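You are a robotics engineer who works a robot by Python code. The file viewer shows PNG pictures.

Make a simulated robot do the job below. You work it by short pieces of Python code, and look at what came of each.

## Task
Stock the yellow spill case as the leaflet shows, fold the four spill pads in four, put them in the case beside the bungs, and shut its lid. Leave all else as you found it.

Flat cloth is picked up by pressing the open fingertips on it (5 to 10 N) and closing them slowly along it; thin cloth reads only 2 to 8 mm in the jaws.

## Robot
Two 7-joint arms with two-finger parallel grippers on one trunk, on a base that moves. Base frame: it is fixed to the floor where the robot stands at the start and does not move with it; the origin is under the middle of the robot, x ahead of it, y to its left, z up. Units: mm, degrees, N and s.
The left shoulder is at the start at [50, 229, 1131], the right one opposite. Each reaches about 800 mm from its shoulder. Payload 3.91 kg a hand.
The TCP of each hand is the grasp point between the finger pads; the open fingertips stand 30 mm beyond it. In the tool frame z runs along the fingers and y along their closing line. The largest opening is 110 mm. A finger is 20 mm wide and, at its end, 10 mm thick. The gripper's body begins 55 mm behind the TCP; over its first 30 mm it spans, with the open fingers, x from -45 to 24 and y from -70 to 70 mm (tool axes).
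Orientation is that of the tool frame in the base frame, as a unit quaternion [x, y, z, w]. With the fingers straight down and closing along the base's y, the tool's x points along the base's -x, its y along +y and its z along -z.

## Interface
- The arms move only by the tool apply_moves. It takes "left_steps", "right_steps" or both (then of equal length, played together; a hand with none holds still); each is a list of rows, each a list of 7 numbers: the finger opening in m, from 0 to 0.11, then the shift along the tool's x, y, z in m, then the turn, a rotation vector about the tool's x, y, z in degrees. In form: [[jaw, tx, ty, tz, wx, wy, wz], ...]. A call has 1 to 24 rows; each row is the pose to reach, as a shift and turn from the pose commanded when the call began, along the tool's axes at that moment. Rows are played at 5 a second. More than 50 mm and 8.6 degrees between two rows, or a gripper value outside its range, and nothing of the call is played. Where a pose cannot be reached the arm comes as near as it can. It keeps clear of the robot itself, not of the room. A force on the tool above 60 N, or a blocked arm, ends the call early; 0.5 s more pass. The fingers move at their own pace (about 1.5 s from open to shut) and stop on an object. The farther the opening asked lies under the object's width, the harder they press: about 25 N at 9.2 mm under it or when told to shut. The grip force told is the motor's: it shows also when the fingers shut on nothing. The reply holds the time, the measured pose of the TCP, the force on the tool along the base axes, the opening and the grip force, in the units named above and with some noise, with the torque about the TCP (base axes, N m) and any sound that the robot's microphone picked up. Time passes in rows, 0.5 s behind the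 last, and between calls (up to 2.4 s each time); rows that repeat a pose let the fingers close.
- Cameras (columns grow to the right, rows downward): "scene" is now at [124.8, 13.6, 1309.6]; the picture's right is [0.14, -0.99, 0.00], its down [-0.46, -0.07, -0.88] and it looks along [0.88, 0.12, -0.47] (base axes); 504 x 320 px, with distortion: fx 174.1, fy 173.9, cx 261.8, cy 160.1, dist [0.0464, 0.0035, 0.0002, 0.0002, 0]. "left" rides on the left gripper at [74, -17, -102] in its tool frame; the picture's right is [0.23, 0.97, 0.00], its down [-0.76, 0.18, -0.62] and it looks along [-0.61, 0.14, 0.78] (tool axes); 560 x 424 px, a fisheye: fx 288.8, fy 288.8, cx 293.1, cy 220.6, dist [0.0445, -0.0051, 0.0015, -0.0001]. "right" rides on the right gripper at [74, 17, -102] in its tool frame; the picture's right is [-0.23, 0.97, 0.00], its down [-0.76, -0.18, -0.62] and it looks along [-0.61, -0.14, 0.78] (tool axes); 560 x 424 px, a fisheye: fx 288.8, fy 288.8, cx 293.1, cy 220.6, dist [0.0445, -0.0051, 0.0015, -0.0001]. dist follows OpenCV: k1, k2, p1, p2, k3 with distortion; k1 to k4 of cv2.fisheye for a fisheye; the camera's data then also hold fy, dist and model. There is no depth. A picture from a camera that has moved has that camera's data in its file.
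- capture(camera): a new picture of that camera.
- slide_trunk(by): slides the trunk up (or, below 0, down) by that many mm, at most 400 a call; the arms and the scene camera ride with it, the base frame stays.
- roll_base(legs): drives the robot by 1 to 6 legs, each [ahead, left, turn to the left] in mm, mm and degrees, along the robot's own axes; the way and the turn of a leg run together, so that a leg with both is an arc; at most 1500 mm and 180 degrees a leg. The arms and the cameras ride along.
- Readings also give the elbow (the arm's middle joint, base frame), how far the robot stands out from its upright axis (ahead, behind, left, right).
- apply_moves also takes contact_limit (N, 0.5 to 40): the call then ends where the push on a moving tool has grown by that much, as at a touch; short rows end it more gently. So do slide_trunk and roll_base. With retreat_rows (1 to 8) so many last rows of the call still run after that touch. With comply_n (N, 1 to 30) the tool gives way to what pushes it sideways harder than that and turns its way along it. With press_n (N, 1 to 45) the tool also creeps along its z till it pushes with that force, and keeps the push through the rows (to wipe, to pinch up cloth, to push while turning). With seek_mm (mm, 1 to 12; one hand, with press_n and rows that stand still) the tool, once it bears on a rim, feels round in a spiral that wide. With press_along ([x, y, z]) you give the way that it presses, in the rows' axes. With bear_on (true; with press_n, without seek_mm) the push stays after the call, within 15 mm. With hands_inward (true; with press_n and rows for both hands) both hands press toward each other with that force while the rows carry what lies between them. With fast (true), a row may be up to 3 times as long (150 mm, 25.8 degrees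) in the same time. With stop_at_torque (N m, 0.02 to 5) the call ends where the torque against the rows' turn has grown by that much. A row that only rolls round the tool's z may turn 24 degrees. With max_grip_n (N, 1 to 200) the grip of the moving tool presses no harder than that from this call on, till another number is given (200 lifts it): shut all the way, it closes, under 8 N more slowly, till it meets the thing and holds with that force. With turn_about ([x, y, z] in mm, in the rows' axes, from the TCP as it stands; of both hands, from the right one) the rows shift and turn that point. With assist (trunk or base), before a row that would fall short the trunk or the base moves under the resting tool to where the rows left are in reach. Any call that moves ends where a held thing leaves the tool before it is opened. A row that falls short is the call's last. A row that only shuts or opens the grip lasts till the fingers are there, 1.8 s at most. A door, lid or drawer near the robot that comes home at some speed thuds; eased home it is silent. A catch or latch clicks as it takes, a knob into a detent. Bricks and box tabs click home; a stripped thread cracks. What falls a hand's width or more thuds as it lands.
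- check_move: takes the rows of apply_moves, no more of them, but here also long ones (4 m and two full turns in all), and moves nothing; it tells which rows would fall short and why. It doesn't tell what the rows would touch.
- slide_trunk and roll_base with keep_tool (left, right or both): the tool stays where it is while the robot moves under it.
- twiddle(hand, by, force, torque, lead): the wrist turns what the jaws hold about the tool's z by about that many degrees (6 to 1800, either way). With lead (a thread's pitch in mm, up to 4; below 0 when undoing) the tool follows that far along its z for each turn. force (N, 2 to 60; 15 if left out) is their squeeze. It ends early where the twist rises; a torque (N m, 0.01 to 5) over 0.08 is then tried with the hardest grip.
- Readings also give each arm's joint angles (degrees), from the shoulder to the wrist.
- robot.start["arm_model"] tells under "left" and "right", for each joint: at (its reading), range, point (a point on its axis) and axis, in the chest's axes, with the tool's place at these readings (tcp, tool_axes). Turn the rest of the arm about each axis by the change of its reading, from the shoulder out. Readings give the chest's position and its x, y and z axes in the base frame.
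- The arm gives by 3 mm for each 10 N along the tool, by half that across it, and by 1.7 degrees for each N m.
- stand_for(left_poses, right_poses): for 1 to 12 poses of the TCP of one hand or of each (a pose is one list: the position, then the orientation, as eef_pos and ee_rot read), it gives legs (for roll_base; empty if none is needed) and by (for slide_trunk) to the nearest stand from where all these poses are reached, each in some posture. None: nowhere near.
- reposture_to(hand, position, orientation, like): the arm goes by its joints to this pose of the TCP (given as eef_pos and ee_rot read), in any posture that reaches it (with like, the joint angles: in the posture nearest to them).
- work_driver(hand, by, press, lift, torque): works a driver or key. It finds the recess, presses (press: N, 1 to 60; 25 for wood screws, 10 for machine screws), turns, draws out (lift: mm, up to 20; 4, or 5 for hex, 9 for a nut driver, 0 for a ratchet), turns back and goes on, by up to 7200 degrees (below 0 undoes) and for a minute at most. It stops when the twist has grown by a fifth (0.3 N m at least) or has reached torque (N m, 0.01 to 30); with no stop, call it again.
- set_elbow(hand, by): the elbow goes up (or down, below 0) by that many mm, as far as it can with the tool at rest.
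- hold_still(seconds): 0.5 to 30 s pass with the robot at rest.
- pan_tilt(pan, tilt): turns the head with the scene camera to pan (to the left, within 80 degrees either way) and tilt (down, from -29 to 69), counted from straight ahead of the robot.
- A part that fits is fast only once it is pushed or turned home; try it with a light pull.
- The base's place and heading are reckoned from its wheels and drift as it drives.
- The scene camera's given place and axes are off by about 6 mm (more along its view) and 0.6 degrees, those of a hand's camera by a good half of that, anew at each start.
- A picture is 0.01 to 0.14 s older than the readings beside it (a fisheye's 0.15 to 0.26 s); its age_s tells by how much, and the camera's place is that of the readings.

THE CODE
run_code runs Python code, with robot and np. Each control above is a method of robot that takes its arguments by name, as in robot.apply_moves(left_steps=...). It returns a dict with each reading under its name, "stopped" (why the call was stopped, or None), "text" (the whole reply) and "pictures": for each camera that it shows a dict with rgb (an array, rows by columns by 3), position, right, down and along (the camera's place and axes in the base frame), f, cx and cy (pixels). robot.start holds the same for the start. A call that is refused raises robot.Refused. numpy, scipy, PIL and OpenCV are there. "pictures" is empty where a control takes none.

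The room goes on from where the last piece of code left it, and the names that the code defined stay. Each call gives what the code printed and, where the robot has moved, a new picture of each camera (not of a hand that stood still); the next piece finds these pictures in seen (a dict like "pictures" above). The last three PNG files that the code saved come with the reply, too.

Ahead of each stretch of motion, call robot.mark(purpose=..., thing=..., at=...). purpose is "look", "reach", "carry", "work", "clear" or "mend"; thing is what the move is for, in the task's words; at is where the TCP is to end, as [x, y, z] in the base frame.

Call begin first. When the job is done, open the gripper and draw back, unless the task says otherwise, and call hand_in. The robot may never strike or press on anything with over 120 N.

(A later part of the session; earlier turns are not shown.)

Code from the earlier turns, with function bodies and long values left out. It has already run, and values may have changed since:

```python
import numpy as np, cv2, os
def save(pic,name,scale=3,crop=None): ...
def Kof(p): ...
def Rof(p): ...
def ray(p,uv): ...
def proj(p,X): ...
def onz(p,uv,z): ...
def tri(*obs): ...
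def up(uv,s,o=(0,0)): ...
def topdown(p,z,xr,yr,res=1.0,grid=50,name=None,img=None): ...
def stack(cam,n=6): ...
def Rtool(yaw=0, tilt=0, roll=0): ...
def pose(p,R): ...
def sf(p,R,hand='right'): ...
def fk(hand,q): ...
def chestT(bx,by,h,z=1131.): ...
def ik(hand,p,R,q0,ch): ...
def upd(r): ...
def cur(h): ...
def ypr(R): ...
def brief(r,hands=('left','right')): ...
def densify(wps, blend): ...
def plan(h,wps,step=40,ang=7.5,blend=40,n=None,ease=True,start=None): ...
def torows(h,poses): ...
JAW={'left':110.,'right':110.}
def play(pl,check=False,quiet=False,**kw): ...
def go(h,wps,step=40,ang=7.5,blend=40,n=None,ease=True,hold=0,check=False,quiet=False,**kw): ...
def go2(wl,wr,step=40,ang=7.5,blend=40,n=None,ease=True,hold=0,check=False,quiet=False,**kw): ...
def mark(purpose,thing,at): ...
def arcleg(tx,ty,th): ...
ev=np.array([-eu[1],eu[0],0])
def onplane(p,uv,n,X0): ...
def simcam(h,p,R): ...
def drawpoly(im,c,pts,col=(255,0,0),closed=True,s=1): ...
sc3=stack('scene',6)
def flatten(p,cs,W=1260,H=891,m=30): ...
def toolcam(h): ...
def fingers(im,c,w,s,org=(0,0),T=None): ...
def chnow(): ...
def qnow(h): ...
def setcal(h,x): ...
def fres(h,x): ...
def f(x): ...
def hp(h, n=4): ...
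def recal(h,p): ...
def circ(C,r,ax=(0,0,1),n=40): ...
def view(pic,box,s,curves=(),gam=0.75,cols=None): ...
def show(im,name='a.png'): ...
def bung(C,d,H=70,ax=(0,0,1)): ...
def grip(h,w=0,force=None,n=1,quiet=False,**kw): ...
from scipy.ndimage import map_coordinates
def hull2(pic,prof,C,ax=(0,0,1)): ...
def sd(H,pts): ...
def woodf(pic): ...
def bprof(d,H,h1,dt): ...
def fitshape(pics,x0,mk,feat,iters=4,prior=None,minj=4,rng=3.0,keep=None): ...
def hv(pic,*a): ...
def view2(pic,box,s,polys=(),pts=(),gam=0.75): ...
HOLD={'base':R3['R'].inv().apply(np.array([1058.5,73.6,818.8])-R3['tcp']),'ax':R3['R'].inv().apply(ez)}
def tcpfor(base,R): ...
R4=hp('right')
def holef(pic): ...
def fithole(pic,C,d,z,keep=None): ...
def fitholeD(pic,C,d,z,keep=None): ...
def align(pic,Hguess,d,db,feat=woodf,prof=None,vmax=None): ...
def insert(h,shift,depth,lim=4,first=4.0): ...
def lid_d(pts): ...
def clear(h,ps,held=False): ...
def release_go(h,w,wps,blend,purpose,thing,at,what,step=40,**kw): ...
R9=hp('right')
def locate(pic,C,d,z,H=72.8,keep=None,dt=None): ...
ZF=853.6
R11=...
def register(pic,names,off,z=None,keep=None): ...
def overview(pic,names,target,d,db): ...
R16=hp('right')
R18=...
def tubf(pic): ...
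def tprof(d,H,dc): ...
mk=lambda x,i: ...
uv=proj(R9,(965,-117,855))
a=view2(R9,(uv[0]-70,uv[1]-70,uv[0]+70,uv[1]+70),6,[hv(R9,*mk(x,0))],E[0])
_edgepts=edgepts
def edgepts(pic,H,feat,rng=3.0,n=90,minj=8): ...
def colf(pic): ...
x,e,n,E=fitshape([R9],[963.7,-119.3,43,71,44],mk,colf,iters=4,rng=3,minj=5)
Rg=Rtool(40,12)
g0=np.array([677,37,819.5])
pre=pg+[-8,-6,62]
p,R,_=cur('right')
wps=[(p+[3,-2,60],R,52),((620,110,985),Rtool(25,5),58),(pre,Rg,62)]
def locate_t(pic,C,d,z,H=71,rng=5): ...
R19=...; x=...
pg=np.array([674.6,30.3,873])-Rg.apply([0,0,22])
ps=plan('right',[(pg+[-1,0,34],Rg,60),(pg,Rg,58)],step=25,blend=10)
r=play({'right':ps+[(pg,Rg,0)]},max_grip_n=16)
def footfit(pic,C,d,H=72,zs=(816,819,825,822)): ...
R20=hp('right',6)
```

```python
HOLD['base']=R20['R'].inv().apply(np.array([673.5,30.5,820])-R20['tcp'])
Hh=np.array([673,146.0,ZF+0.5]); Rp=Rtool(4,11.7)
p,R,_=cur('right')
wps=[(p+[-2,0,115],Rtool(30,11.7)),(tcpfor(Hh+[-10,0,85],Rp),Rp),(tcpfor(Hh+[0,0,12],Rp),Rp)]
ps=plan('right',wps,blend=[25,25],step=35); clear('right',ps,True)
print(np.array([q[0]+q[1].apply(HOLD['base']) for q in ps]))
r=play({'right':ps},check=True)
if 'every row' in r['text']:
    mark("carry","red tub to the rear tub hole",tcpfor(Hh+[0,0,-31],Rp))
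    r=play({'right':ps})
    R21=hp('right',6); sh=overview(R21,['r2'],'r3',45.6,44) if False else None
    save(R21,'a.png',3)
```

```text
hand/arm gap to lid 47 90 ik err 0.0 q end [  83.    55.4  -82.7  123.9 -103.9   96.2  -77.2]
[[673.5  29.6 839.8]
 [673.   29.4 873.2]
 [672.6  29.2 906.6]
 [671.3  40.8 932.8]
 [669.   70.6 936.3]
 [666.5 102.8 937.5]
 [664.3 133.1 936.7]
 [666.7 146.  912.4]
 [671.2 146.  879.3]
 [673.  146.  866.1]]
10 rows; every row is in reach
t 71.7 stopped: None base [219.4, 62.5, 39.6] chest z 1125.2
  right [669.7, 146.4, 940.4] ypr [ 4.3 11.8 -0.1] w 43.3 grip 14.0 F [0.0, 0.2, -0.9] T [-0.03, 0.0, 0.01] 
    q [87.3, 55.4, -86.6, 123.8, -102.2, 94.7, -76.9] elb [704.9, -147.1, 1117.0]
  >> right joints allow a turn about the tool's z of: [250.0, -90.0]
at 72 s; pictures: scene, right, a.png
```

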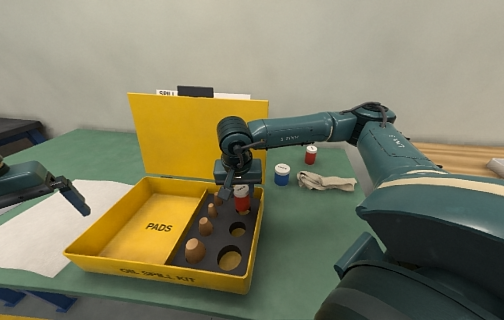

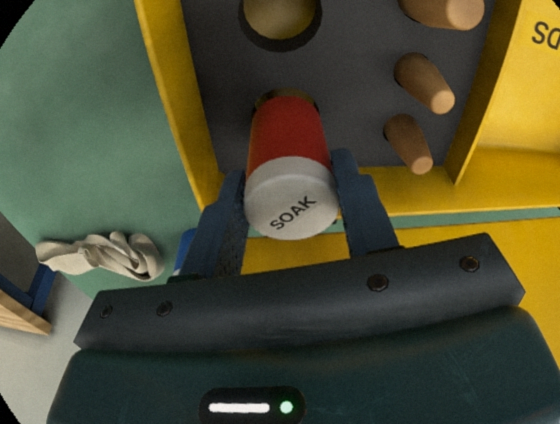

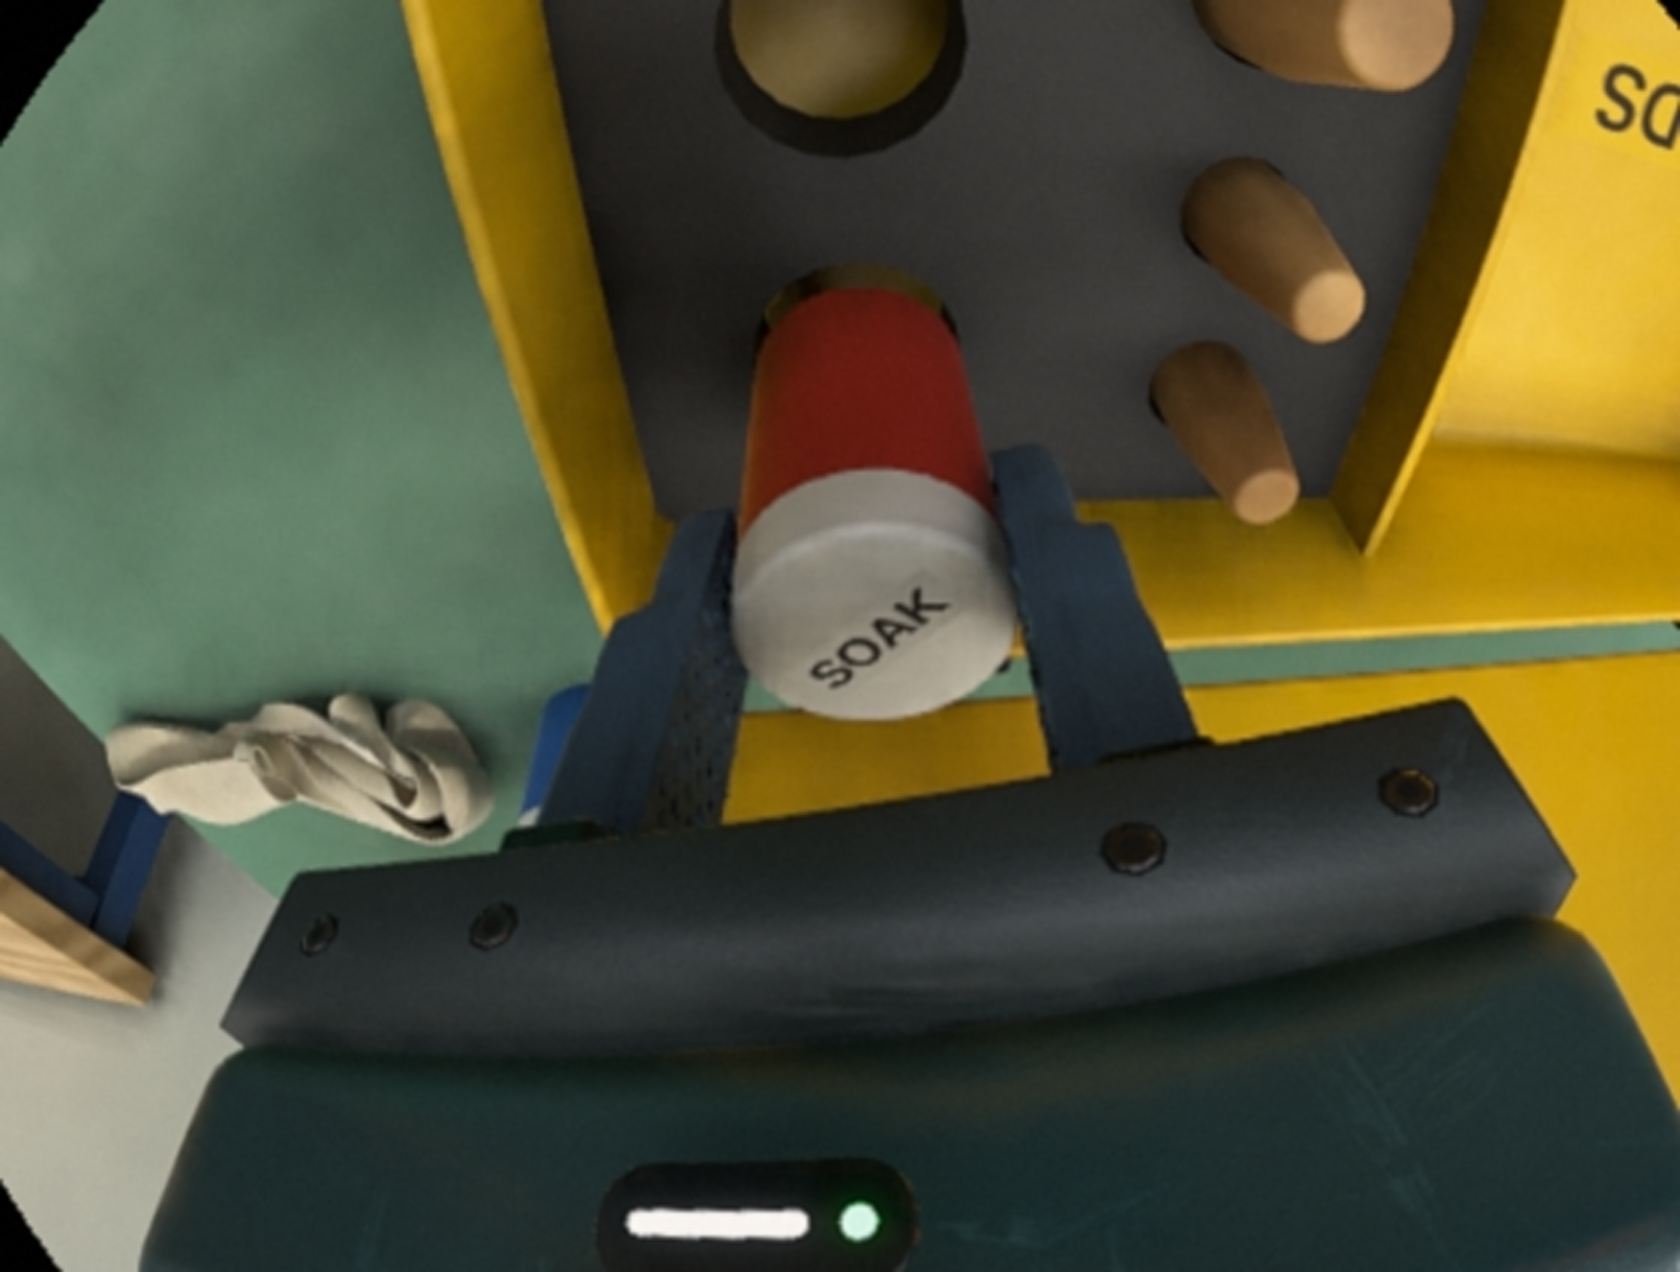

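```python
R21=hp('right',6)
def direct(pic,Hg,d,db,H=72,gap=1.5):
    B=pic['tcp']+pic['R'].apply(HOLD['base']); Hb=hull2(pic,tprof(db,H,db),B)
    Hm,e,n=fitholeD(pic,Hg,d,Hg[2],keep=lambda e:sd(Hb,e)>gap); print('foot',B,'hole',Hm,e,n,'shift',Hm-B); uv=proj(pic,B)
    show(view(pic,(uv[0]-75,uv[1]-55,uv[0]+75,uv[1]+55),8,[circ(Hm,d/2),circ(B,db/2)],cols=[(255,0,0),(0,255,0)],gam=0.6)); return Hm-B
for z in (851,854,857): print(z,fithole(R21,(606,154),45.6,z,keep=lambda e:e[:,1]>2))
sh=direct(R21,np.array([673,146,854.]),45.8,44)
```

```text
851 (array([606.5, 154.1,  46.7]), np.float64(0.16), 50)
854 (array([605.9, 154.2,  45.9]), np.float64(0.16), 50)
857 (array([605.4, 154.2,  45.1]), np.float64(0.16), 50)
foot [673.3 146.7 866.8] hole [674.1 146.3 854. ] 0.38 36 shift [  0.8  -0.4 -12.8]
at 72 s; pictures: a.png
```

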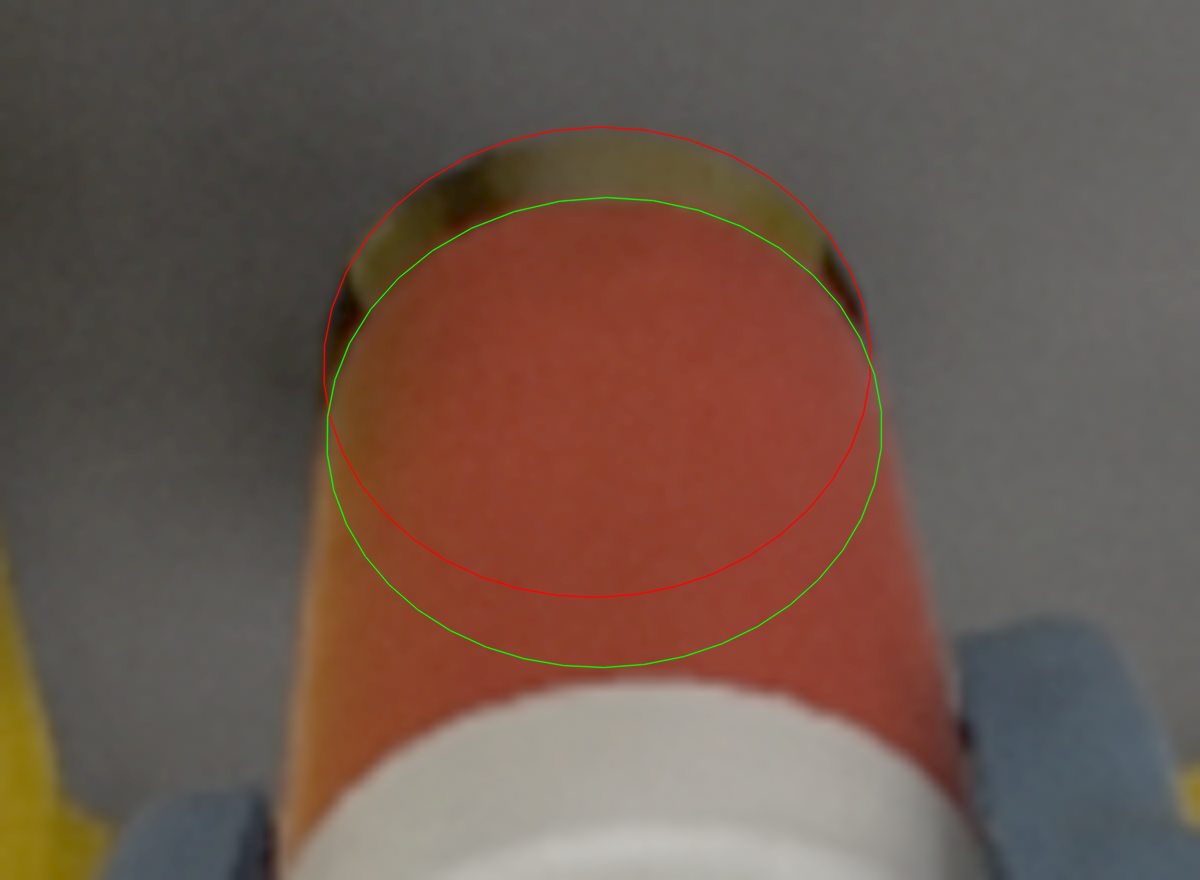

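```python
r=insert('right',(0.5,-0.3,-12.8),36)
```

```text
t 74.3 stopped: stopped in row 10 (right hand): the force on the tool changed by as much as was asked; the commanded pose now lies on the row's line, as far along as the tool got base [219.4, 62.5, 39.6] chest z 1125.3
  right [669.9, 146.0, 896.9] ypr [ 4.3 11.8 -0.2] w 43.3 grip 13.7 F [-0.3, 0.2, 1.1] T [-0.07, -0.02, 0.01] 
    q [82.1, 55.2, -89.5, 123.2, -108.6, 90.4, -76.3] elb [702.9, -148.1, 1098.9]
  >> right joints allow a turn about the tool's z of: [260.0, -100.0]
  >> stopped in row 10 (right hand): the force on the tool changed by as much as was asked; the commanded pose now lies on the row's line, as far along as the tool got
foot now [673.3 145.8 822.9]
at 74 s; pictures: scene, right
```

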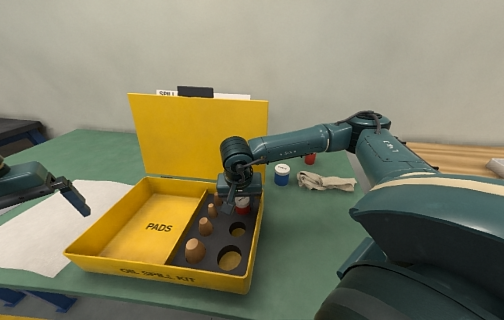

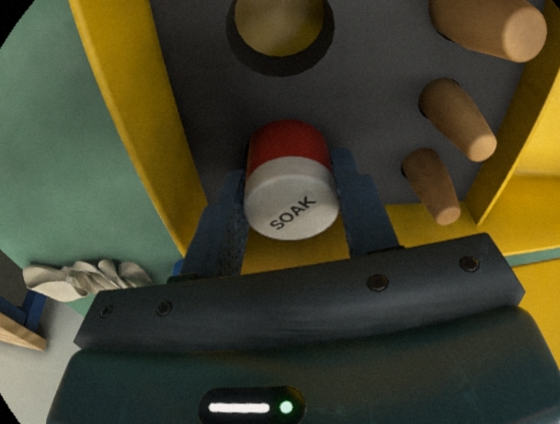

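```python
Rg=Rtool(-3,10); g0=np.array([963.5,-119.5,819.5]); pg=np.array([g0[0],g0[1],872])-Rg.apply([0,0,22]); pre=pg-Rg.apply([0,0,62])
p,R,_=cur('right')
wps=[(p+[-6,0,65],R,52),((675,10,990),Rtool(2,11),56),((790,-70,995),Rg,62),(pre+[-15,0,25],Rg,64),(pre,Rg,64)]
JAW['right']=52
ps=plan('right',wps,blend=[25,60,50,20]); clear('right',ps); r=play({'right':ps},check=True)
if 'every row' in r['text']:
    r=release_go('right',52,wps,[25,60,50,20],"reach","far red tub",pg,"red tub")
    R22=hp('right'); x=locate_t(R22,g0,43,819.5)
```

```text
hand/arm gap to lid 45 86 ik err 0.0 q end [  87.6   78.8  -83.8   72.2  -97.5   85.4 -144.1]
14 rows; every row is in reach
t 78.2 stopped: None base [219.4, 62.5, 39.6] chest z 1127.1
  right [948.3, -119.7, 954.3] ypr [-3.2  9.9  0. ] w 62.3 grip 0.0 F [-0.3, 0.4, 0.1] T [-0.06, -0.02, 0.01] 
    q [85.3, 78.9, -81.3, 72.2, -97.9, 85.6, -144.0] elb [652.9, -263.2, 1123.9]
  >> right joints allow a turn about the tool's z of: [310.0, -20.0]
[ 967.1 -120.1   43.6   71.2   43.5] 0.38 [88]
at 78 s; pictures: scene, right, a.png
```

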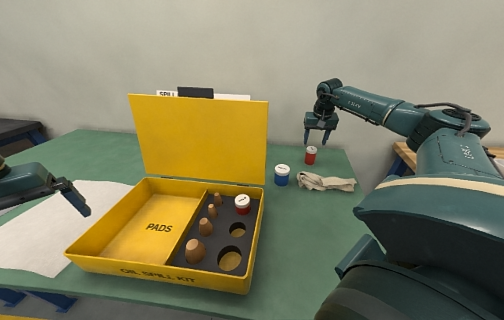

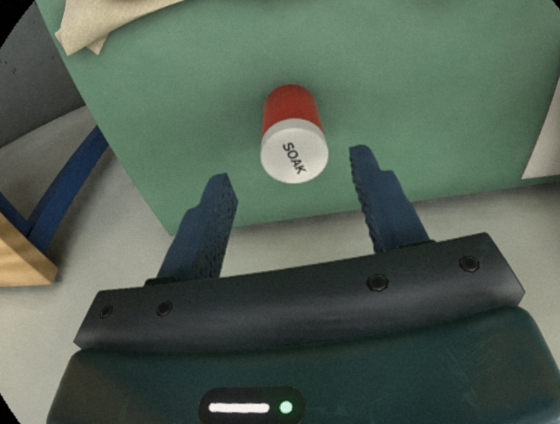

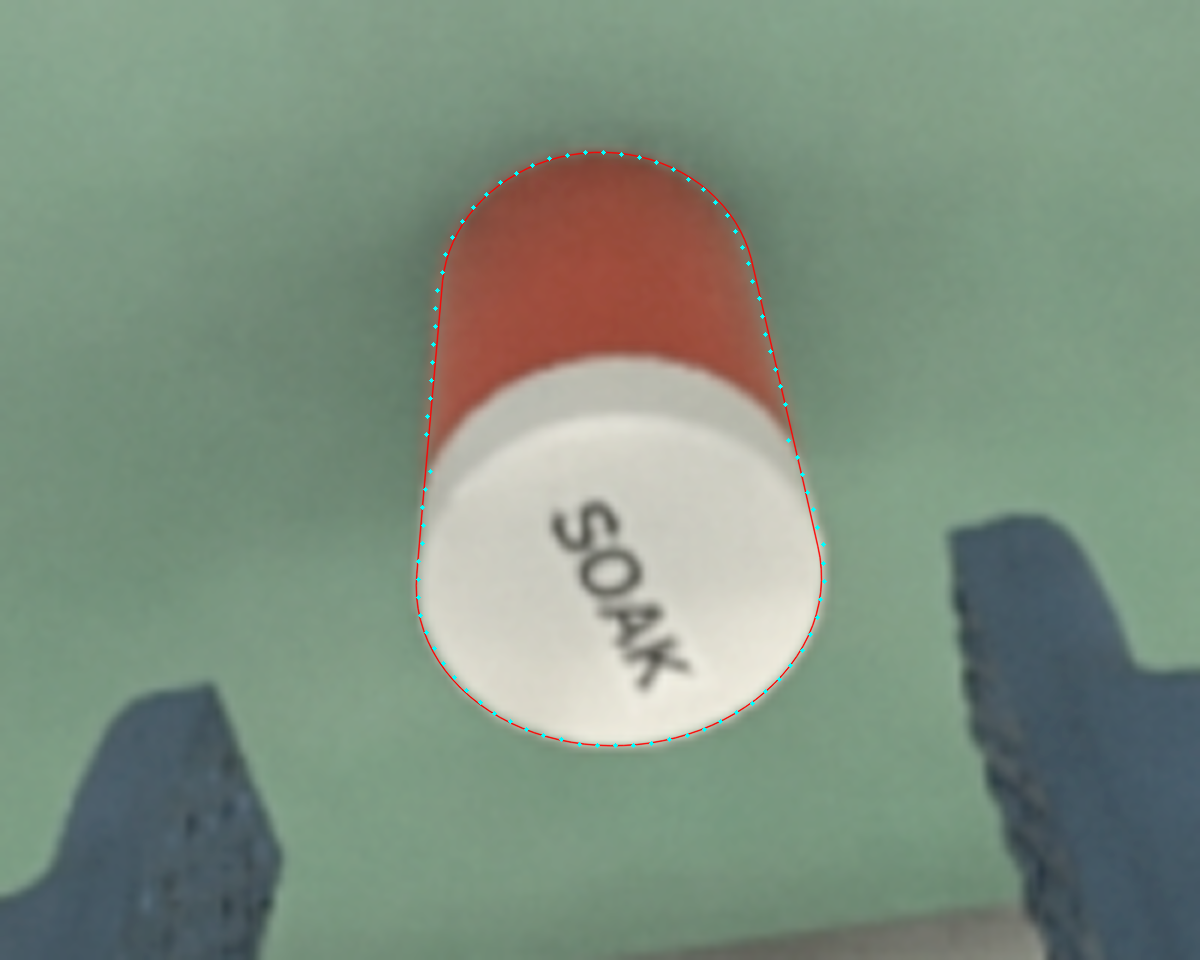

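```python
pg=np.array([967.1,-120.1,872.5])-Rg.apply([0,0,22])
ps=plan('right',[(pg-Rg.apply([0,0,32]),Rg,62),(pg,Rg,58)],step=25,blend=10)
r=play({'right':ps+[(pg,Rg,0)]},max_grip_n=16)
R23=hp('right',6); ff=footfit(R23,(967,-120),43.5)
```

```text
t 80.3 stopped: None base [219.4, 62.5, 39.6] chest z 1127.1
  right [963.6, -119.8, 893.9] ypr [-3.1 10.   0. ] w 43.1 grip 13.8 F [-0.3, 0.2, 0.1] T [-0.03, -0.01, 0.01] 
    q [78.3, 75.7, -83.3, 66.1, -96.3, 76.2, -146.1] elb [662.0, -250.0, 1109.9]
  >> right joints allow a turn about the tool's z of: [310.0, -20.0]
816 [ 968.2 -120.7   44.4] 0.16 [27]
819 [ 966.6 -120.3   43.7] 0.15 [27]
825 [ 963.2 -119.4   42.1] 0.17 [29]
822 [ 964.9 -119.9   42.8] 0.17 [29]
at 80 s; pictures: scene, right, a.png
```

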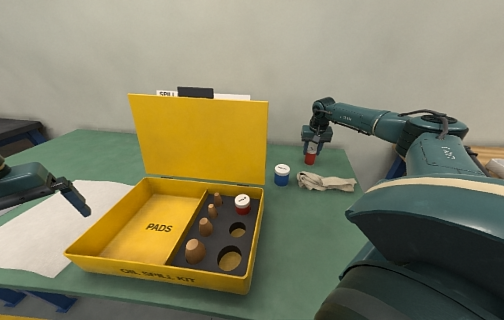

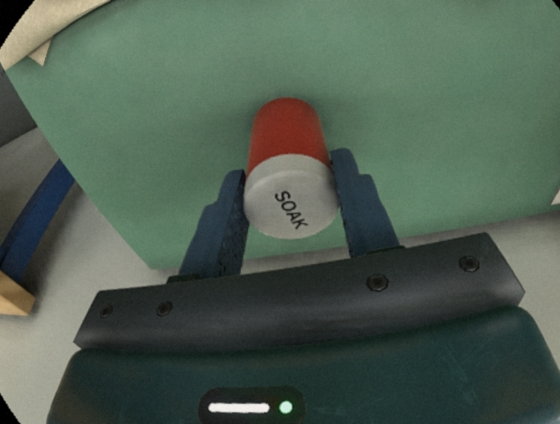

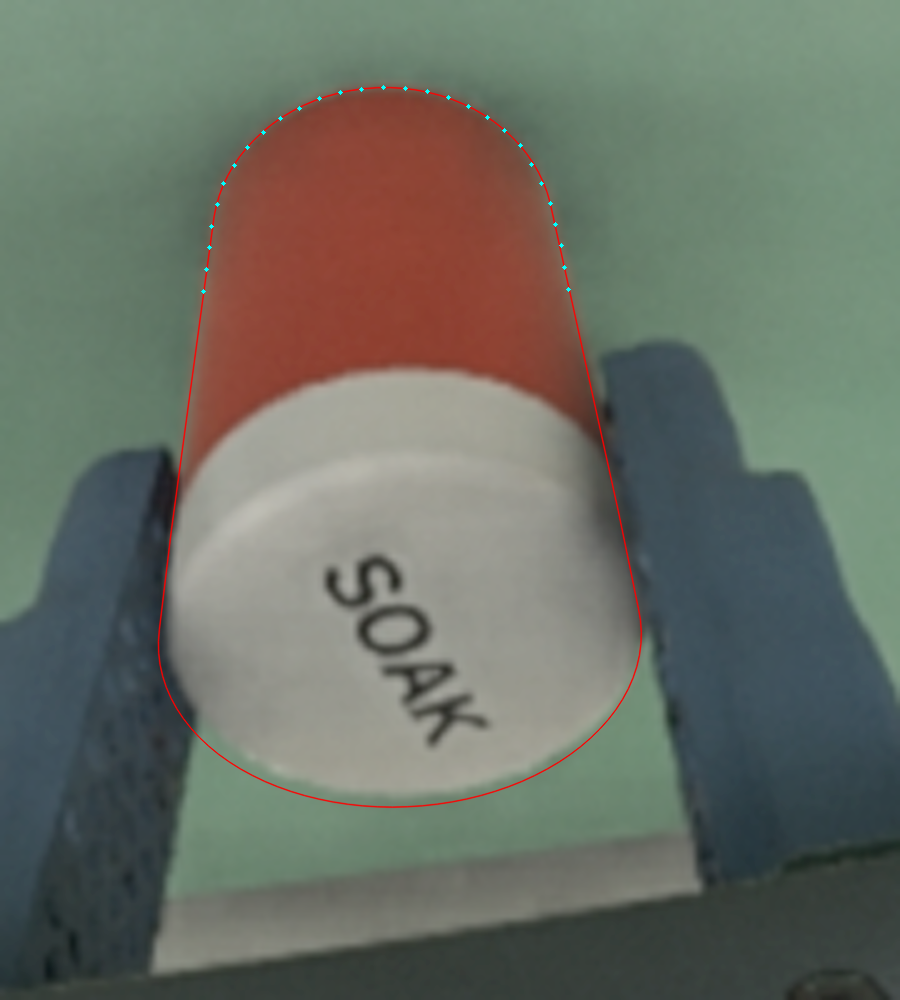

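```python
HOLD['base']=R23['R'].inv().apply(np.array([966.9,-120.35,818.5])-R23['tcp'])
Hh=np.array([606,154.2,854]); Rp=Rtool(4,10)
p,R,_=cur('right')
wps=[(p+[-15,0,105],R),((700,-50,1015),Rtool(0,10)),(tcpfor(Hh+[-2,-6,88],Rp),Rp),(tcpfor(Hh+[0,0,12],Rp),Rp)]
bl=[35,70,30]
ps=plan('right',wps,blend=bl); clear('right',ps,True)
print(np.array([q[0]+q[1].apply(HOLD['base']) for q in ps])[-8:])
r=play({'right':ps},check=True)
if 'every row' in r['text']:
    mark("carry","second red tub to the middle tub hole",tcpfor(Hh+[0,0,-31],Rp))
    r=play({'right':ps})
    R24=hp('right',6)
    for z in (851,854,857): print(z,fithole(R24,(533,162),58,z,keep=lambda e:e[:,1]>2))
    sh=direct(R24,Hh,45.8,44)
```

```text
hand/arm gap to lid 73 108 ik err 0.0 q end [  85.7   49.   -85.   131.1 -100.    97.7  -63.3]
[[691.1 -18.3 939.6]
 [670.2  15.3 940.4]
 [652.6  50.8 940.8]
 [634.9  86.3 941.2]
 [617.2 121.7 941.7]
 [604.9 149.1 921.2]
 [605.6 153.  881.8]
 [606.  154.2 866. ]]
17 rows; every row is in reach
t 84.2 stopped: None base [219.4, 62.5, 39.6] chest z 1126.5
  right [601.4, 153.6, 940.3] ypr [ 4.3 10.2 -0.2] w 43.1 grip 14.1 F [-0.3, -0.1, -1.0] T [-0.01, -0.04, 0.02] 
    q [87.7, 49.1, -87.4, 131.5, -99.5, 96.5, -62.8] elb [710.2, -114.0, 1119.0]
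  >> right joints allow a turn about the tool's z of: [240.0, -110.0]
851 (array([532.2, 162.3,  58.1]), np.float64(0.22), 46)
854 (array([531.8, 162.3,  57.1]), np.float64(0.22), 46)
857 (array([531.4, 162.4,  56.1]), np.float64(0.22), 46)
foot [605.1 153.1 864.8] hole [604.2 153.8 854. ] 0.33 37 shift [ -0.9   0.7 -10.8]
at 84 s; pictures: scene, right, a.png
```

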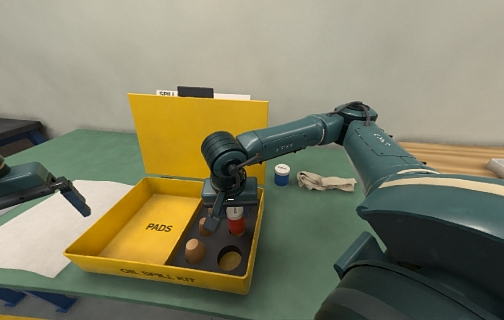

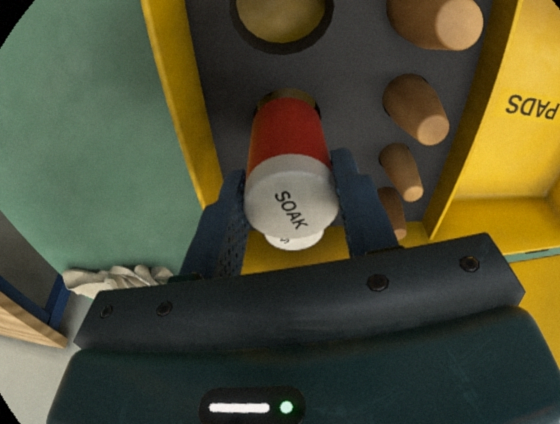

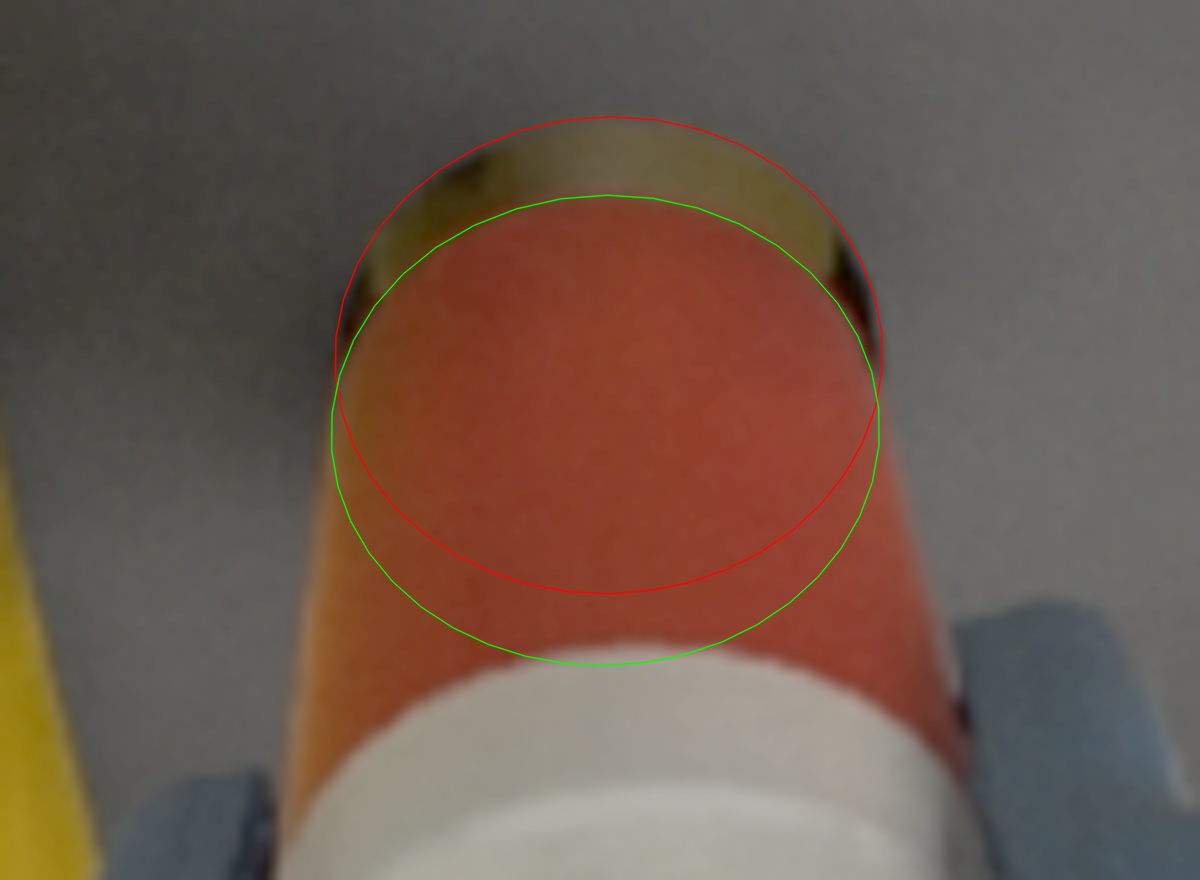

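```python
r=insert('right',(0.1,0.7,-12.5),36)
```

```text
t 86.8 stopped: stopped in row 10 (right hand): the force on the tool changed by as much as was asked; the commanded pose now lies on the row's line, as far along as the tool got base [219.4, 62.5, 39.6] chest z 1126.5
  right [601.2, 154.2, 898.5] ypr [ 4.3 10.2 -0.2] w 43.1 grip 14.2 F [-0.4, -0.2, 0.5] T [-0.02, -0.03, 0.01] 
    q [82.7, 48.8, -91.1, 130.8, -107.0, 92.9, -62.6] elb [709.1, -113.2, 1097.9]
  >> right joints allow a turn about the tool's z of: [240.0, -110.0]
  >> stopped in row 10 (right hand): the force on the tool changed by as much as was asked; the commanded pose now lies on the row's line, as far along as the tool got
foot now [604.6 153.7 823.1]
at 87 s; pictures: scene, right
```

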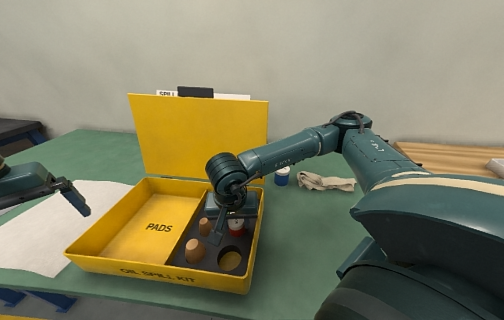

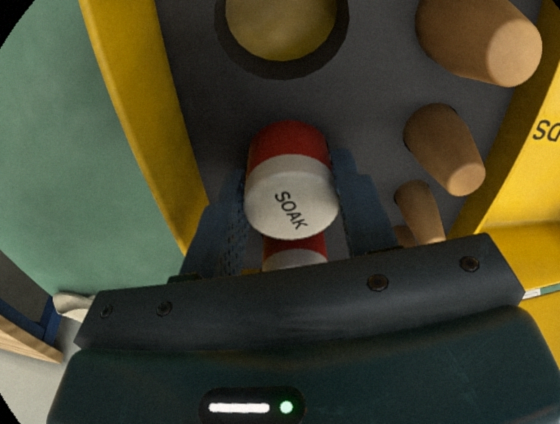

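```python
scb=stack('scene',6)
# lid edge from hand pictures: bottom corner
print('lid BR',tri((R4,up((355,533),3)),(R19,(314,229.5)),(R20,(338,222))) , tri((R4,up((355,533),3)),(R19,(314,229.5))))
Ptop=onplane(scb,(269,100.5),ev,(728,87,905)); print('lid TR by side plane',Ptop)
d_=ray(scb,(269,100.5)); ts=np.arange(300,700,1.); Ps=scb['position']+ts[:,None]*d_
for L_ in (240,250,260): print(L_,Ps[np.argmin(abs(np.linalg.norm(Ps-[726,87,906],axis=1)-L_))])
print('case depth',onz(R18,(66,108),903),onz(R11,(124,276),903))
def gaps(h,p,R,j,q):
    hw=max(58,j/2+18)
    body=p+R.apply([(x,y,z) for x in np.linspace(-45,24,4) for y in (-hw,-hw/2,0,hw/2,hw) for z in (-55,-85,-110)])
    cam=p+R.apply([(78,17,-106),(50,10,-125)])
    q,ep,er,J=ik(h,p,R,q,chnow()); ax=np.cross(J[5]-J[3],R.apply([0,0,1])); ax/=np.linalg.norm(ax)
    arm=np.array([J[3]+(J[5]-J[3])*t for t in np.linspace(0,1,8)]+[p-R.apply([0,0,135]),J[5]+ax*15,J[5]-ax*15])
    return int(lid_d(body).min()),int(lid_d(cam).min()-24),int(lid_d(arm).min()-46),ep,int(q[6])
for yaw in (-10,5,20,35):
  for tilt in (-20,-10,0,15):
    R=Rtool(yaw,tilt); pg=np.array([840,24,868])-R.apply([0,0,22])
    print(yaw,tilt,gaps('right',pg,R,72,qnow('right')),gaps('right',pg+[0,0,42],R,72,qnow('right')))
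```

```text
lid BR (array([713.6,  78.4, 896.3]), [20.9, 22.1, 56.4]) (array([725.3,  81.6, 908.5]), [0.6, 0.7])
lid TR by side plane [ 812.4   77.8 1141.8]
240 [ 799.9   78.  1145.7]
250 [ 799.9   78.  1145.7]
260 [ 864.8   77.2 1125.5]
case depth [473.8 123.7 903. ] [712.9  87.8 903. ]
-10 -20 (104, 34, 77, np.float64(0.0), -123) (90, 23, 64, np.float64(0.0), -121)
-10 -10 (82, 16, 43, np.float64(0.0), -116) (68, 8, 31, np.float64(0.0), -115)
-10 0 (61, 5, 14, np.float64(0.0), -109) (47, 4, 5, np.float64(0.0), -109)
-10 15 (33, 4, -2, np.float64(0.0), -97) (19, 12, 1, np.float64(0.0), -98)
5 -20 (90, 35, 71, np.float64(0.0), -136) (76, 26, 57, np.float64(0.0), -135)
5 -10 (68, 26, 38, np.float64(0.0), -130) (54, 21, 26, np.float64(0.0), -129)
5 0 (47, 25, 14, np.float64(0.0), -124) (33, 25, 5, np.float64(0.0), -124)
5 15 (20, 32, 11, np.float64(0.0), -113) (7, 35, 14, np.float64(0.0), -114)
20 -20 (75, 40, 60, np.float64(0.0), -149) (61, 32, 48, np.float64(0.0), -148)
20 -10 (54, 40, 32, np.float64(0.0), -144) (41, 36, 19, np.float64(0.0), -143)
20 0 (36, 45, 14, np.float64(0.0), -139) (23, 41, 5, np.float64(0.0), -139)
20 15 (26, 55, 23, np.float64(0.0), -130) (19, 56, 25, np.float64(0.0), -131)
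35 -20 (60, 48, 46, np.float64(0.0), -162) (46, 40, 35, np.float64(0.0), -161)
35 -10 (43, 53, 25, np.float64(0.0), -158) (30, 44, 12, np.float64(0.0), -157)
35 0 (35, 59, 14, np.float64(0.0), -154) (26, 54, 5, np.float64(0.0), -154)
35 15 (36, 76, 35, np.float64(0.0), -148) (25, 75, 35, np.float64(0.0), -149)
at 87 s; pictures: none, as the robot has not moved
```

```python
LID={'A':np.array([726,84,907.]),'B':np.array([80,-8,236.])}
def gapsall(h,ps):
    q=qnow(h); G=[]
    for p,R,j in ps:
        G.append(gaps(h,p,R,j,q)); q=ik(h,p,R,q,chnow())[0]
    G=np.array(G,float); print('min body/cam/arm gap',G[:,:3].min(0),'ik',G[:,3].max(),'q7',G[:,4].min(),G[:,4].max())
Rg=Rtool(35,17); g0=np.array([840,24,819.5]); pg=np.array([g0[0],g0[1],868])-Rg.apply([0,0,22]); pre=pg+[-2,-14,52]
p,R,_=cur('right')
wps=[(p+[-3,0,65],R,52),((660,20,985),Rtool(12,12),62),((780,-50,975),Rtool(30,16),72),(pre,Rg,76)]
JAW['right']=52; bl=[25,60,40]
ps=plan('right',wps,blend=bl); gapsall('right',ps); r=play({'right':ps},check=True)
```

```text
min body/cam/arm gap [33. 90. 50.] ik 0.0 q7 -150.0 -62.0
12 rows; every row is in reach
at 87 s; pictures: scene
```

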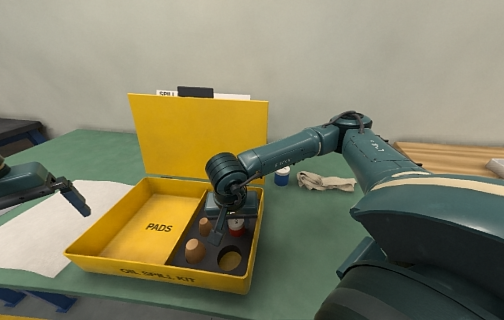

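```python
r=release_go('right',52,wps,bl,"reach","blue tub",pg,"second red tub")
R25=hp('right'); x=locate_t(R25,g0,56,819.5,H=66,rng=7); save(R25,'b.png',3)
```

```text
t 90.3 stopped: None base [219.4, 62.5, 39.6] chest z 1126.5
  right [833.0, 5.6, 939.9] ypr [34.8 17.1  0.4] w 76.3 grip 0.0 F [-0.5, 0.0, -0.1] T [-0.02, -0.04, 0.01] 
    q [80.6, 84.2, -80.8, 108.0, -99.0, 74.9, -150.5] elb [634.9, -285.9, 1121.0]
  >> right joints allow a turn about the tool's z of: [320.0, -20.0]
[835.2  14.8  55.1  65.   54.9] 0.36 [89]
at 90 s; pictures: scene, right, a.png, b.png
```

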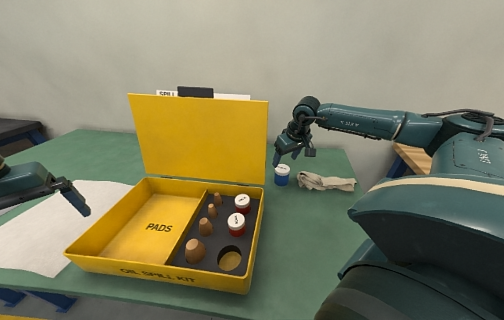

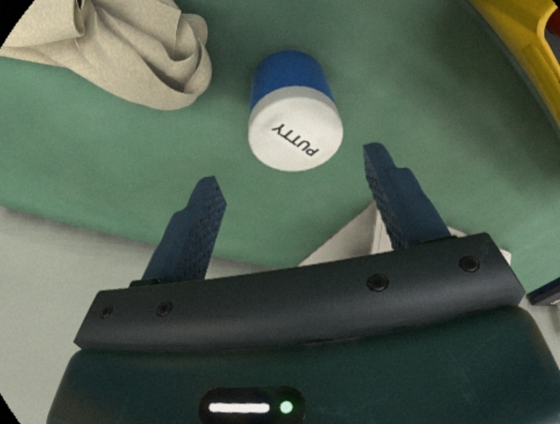

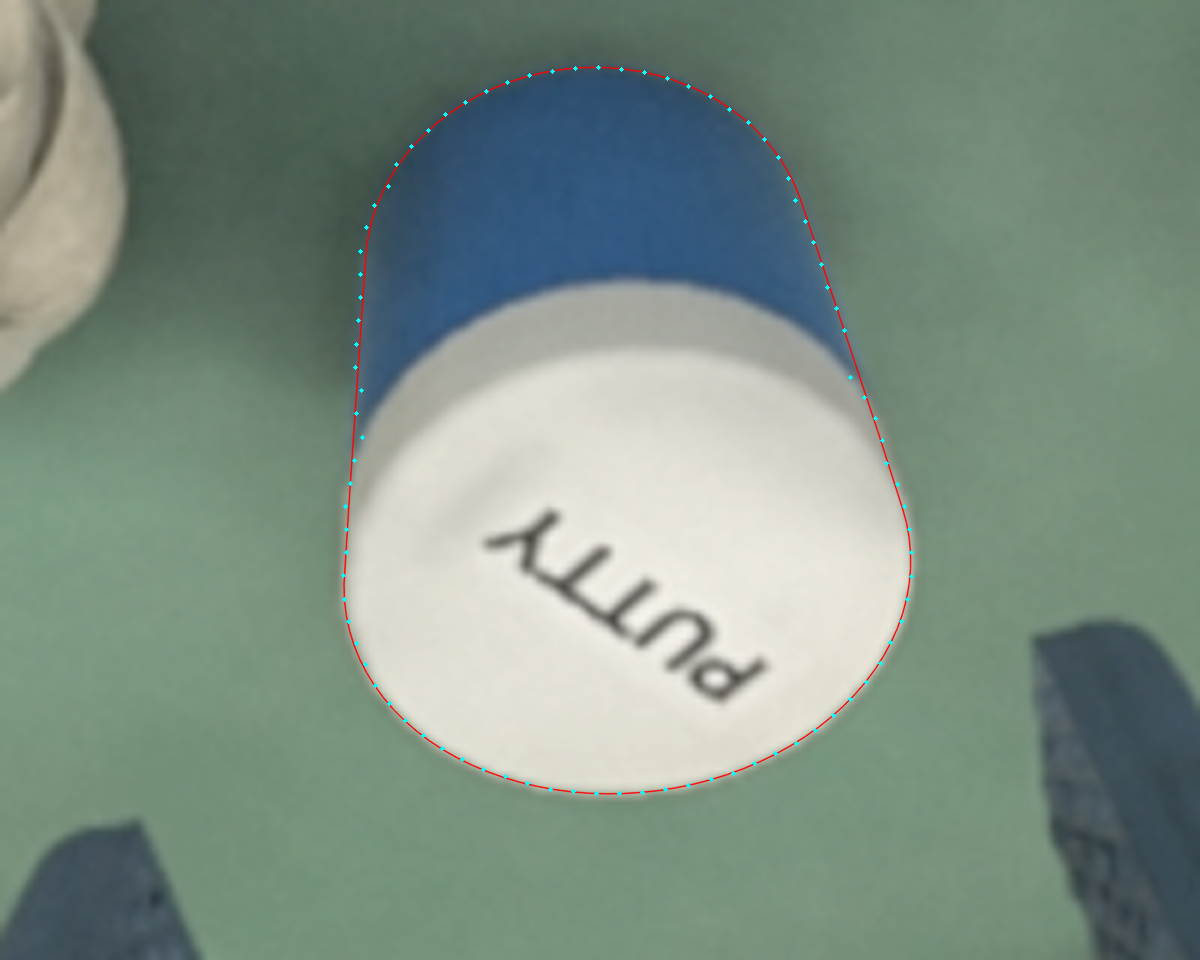

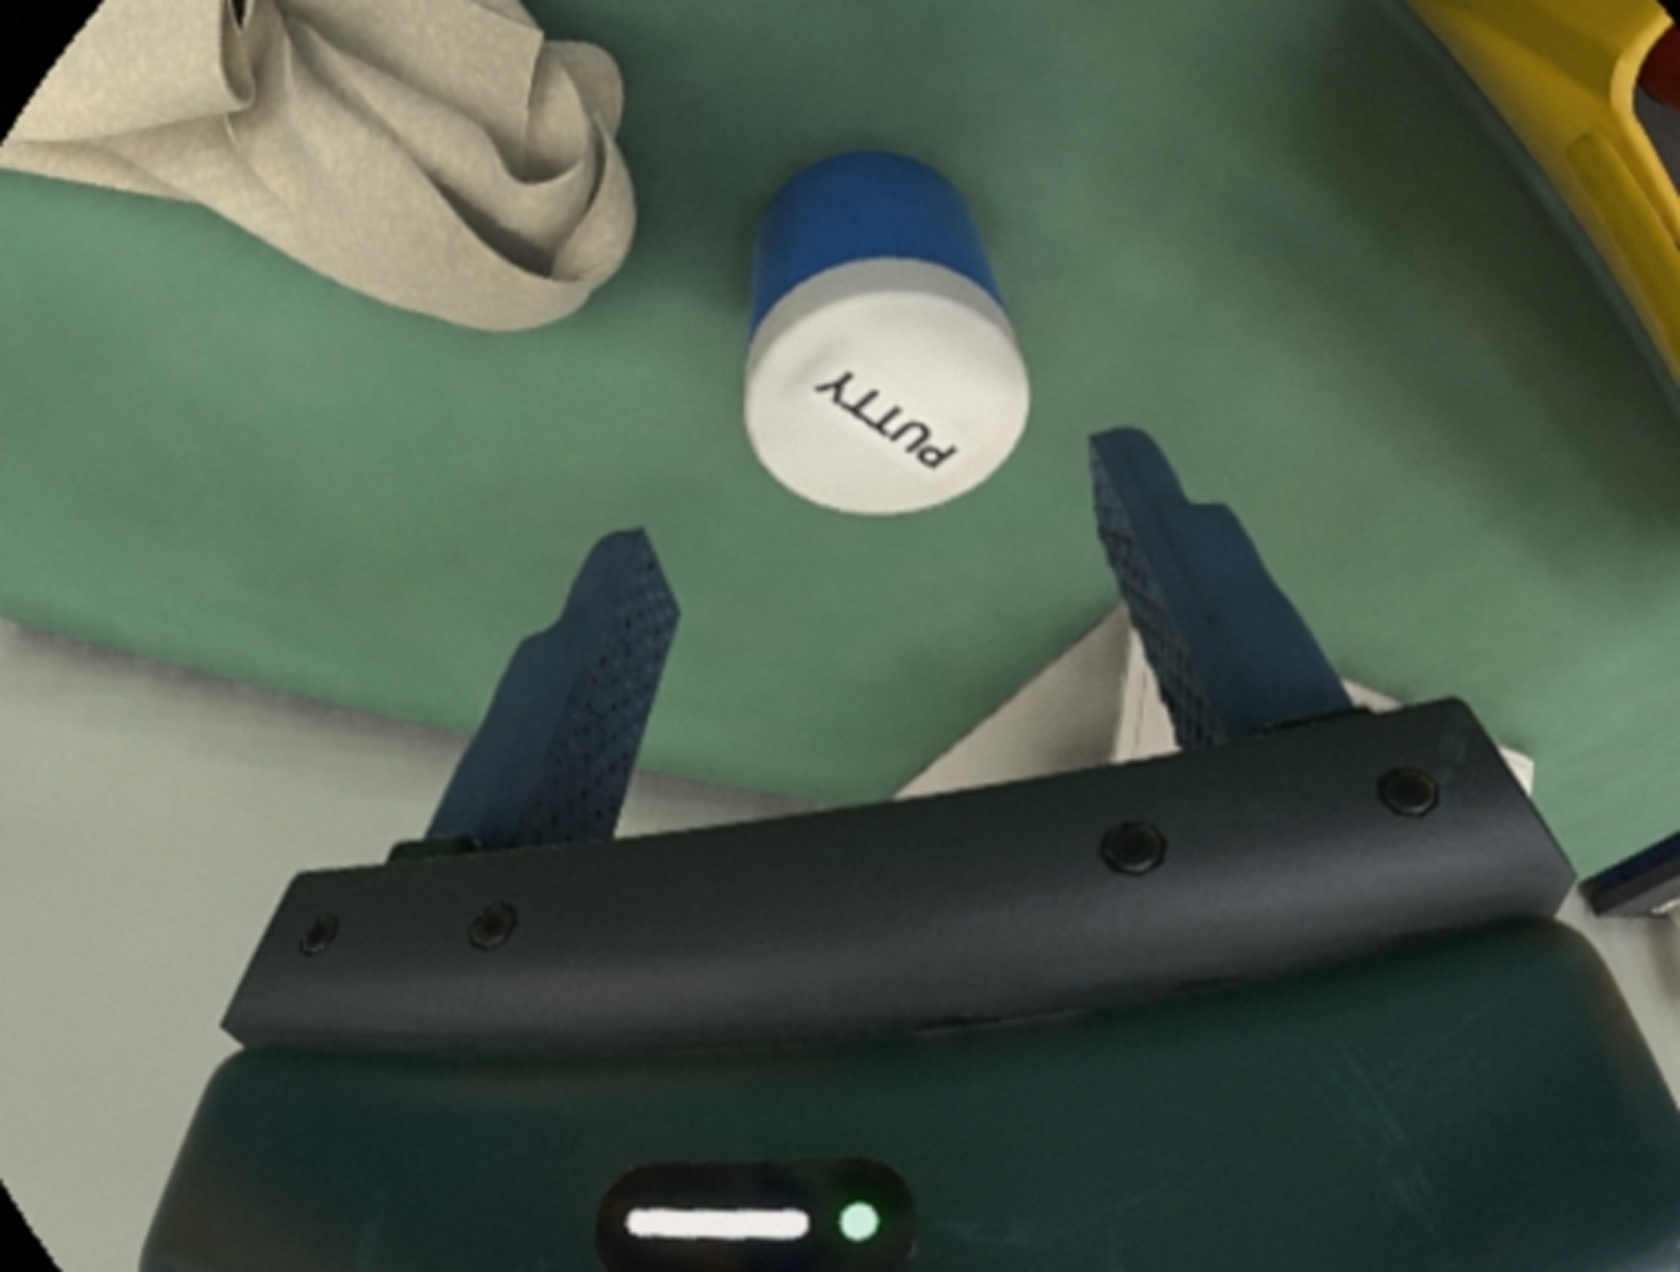

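```python
print(onz(R25,(211,70),850),onz(R25,(195,100),850))
pg=np.array([835.2,14.8,871])-Rg.apply([0,0,22])
ps=plan('right',[(pg+[-1,-1,30],Rg,72),(pg,Rg,69)],step=22,blend=10)
r=play({'right':ps+[(pg,Rg,0)]},max_grip_n=18)
R26=hp('right',6); ff=footfit(R26,(835.2,14.8),55.5,H=65)
```

```text
[825.9 -41.6 850. ] [850.  -47.1 850. ]
t 92.6 stopped: None base [219.4, 62.5, 39.6] chest z 1129.4
  right [829.9, 11.6, 892.3] ypr [34.9 16.8 -0.1] w 55.7 grip 14.9 F [0.0, 0.4, 0.0] T [-0.06, -0.03, 0.02] 
    q [77.6, 82.6, -86.6, 107.5, -103.3, 67.6, -147.7] elb [640.0, -279.9, 1117.1]
  >> right joints allow a turn about the tool's z of: [320.0, -20.0]
816 [836.6  16.6  56.4] 0.25 [30]
819 [834.8  15.7  55.4] 0.25 [32]
825 [831.   13.9  53.3] 0.28 [33]
822 [832.9  14.8  54.4] 0.28 [32]
at 93 s; pictures: scene, right, a.png
```

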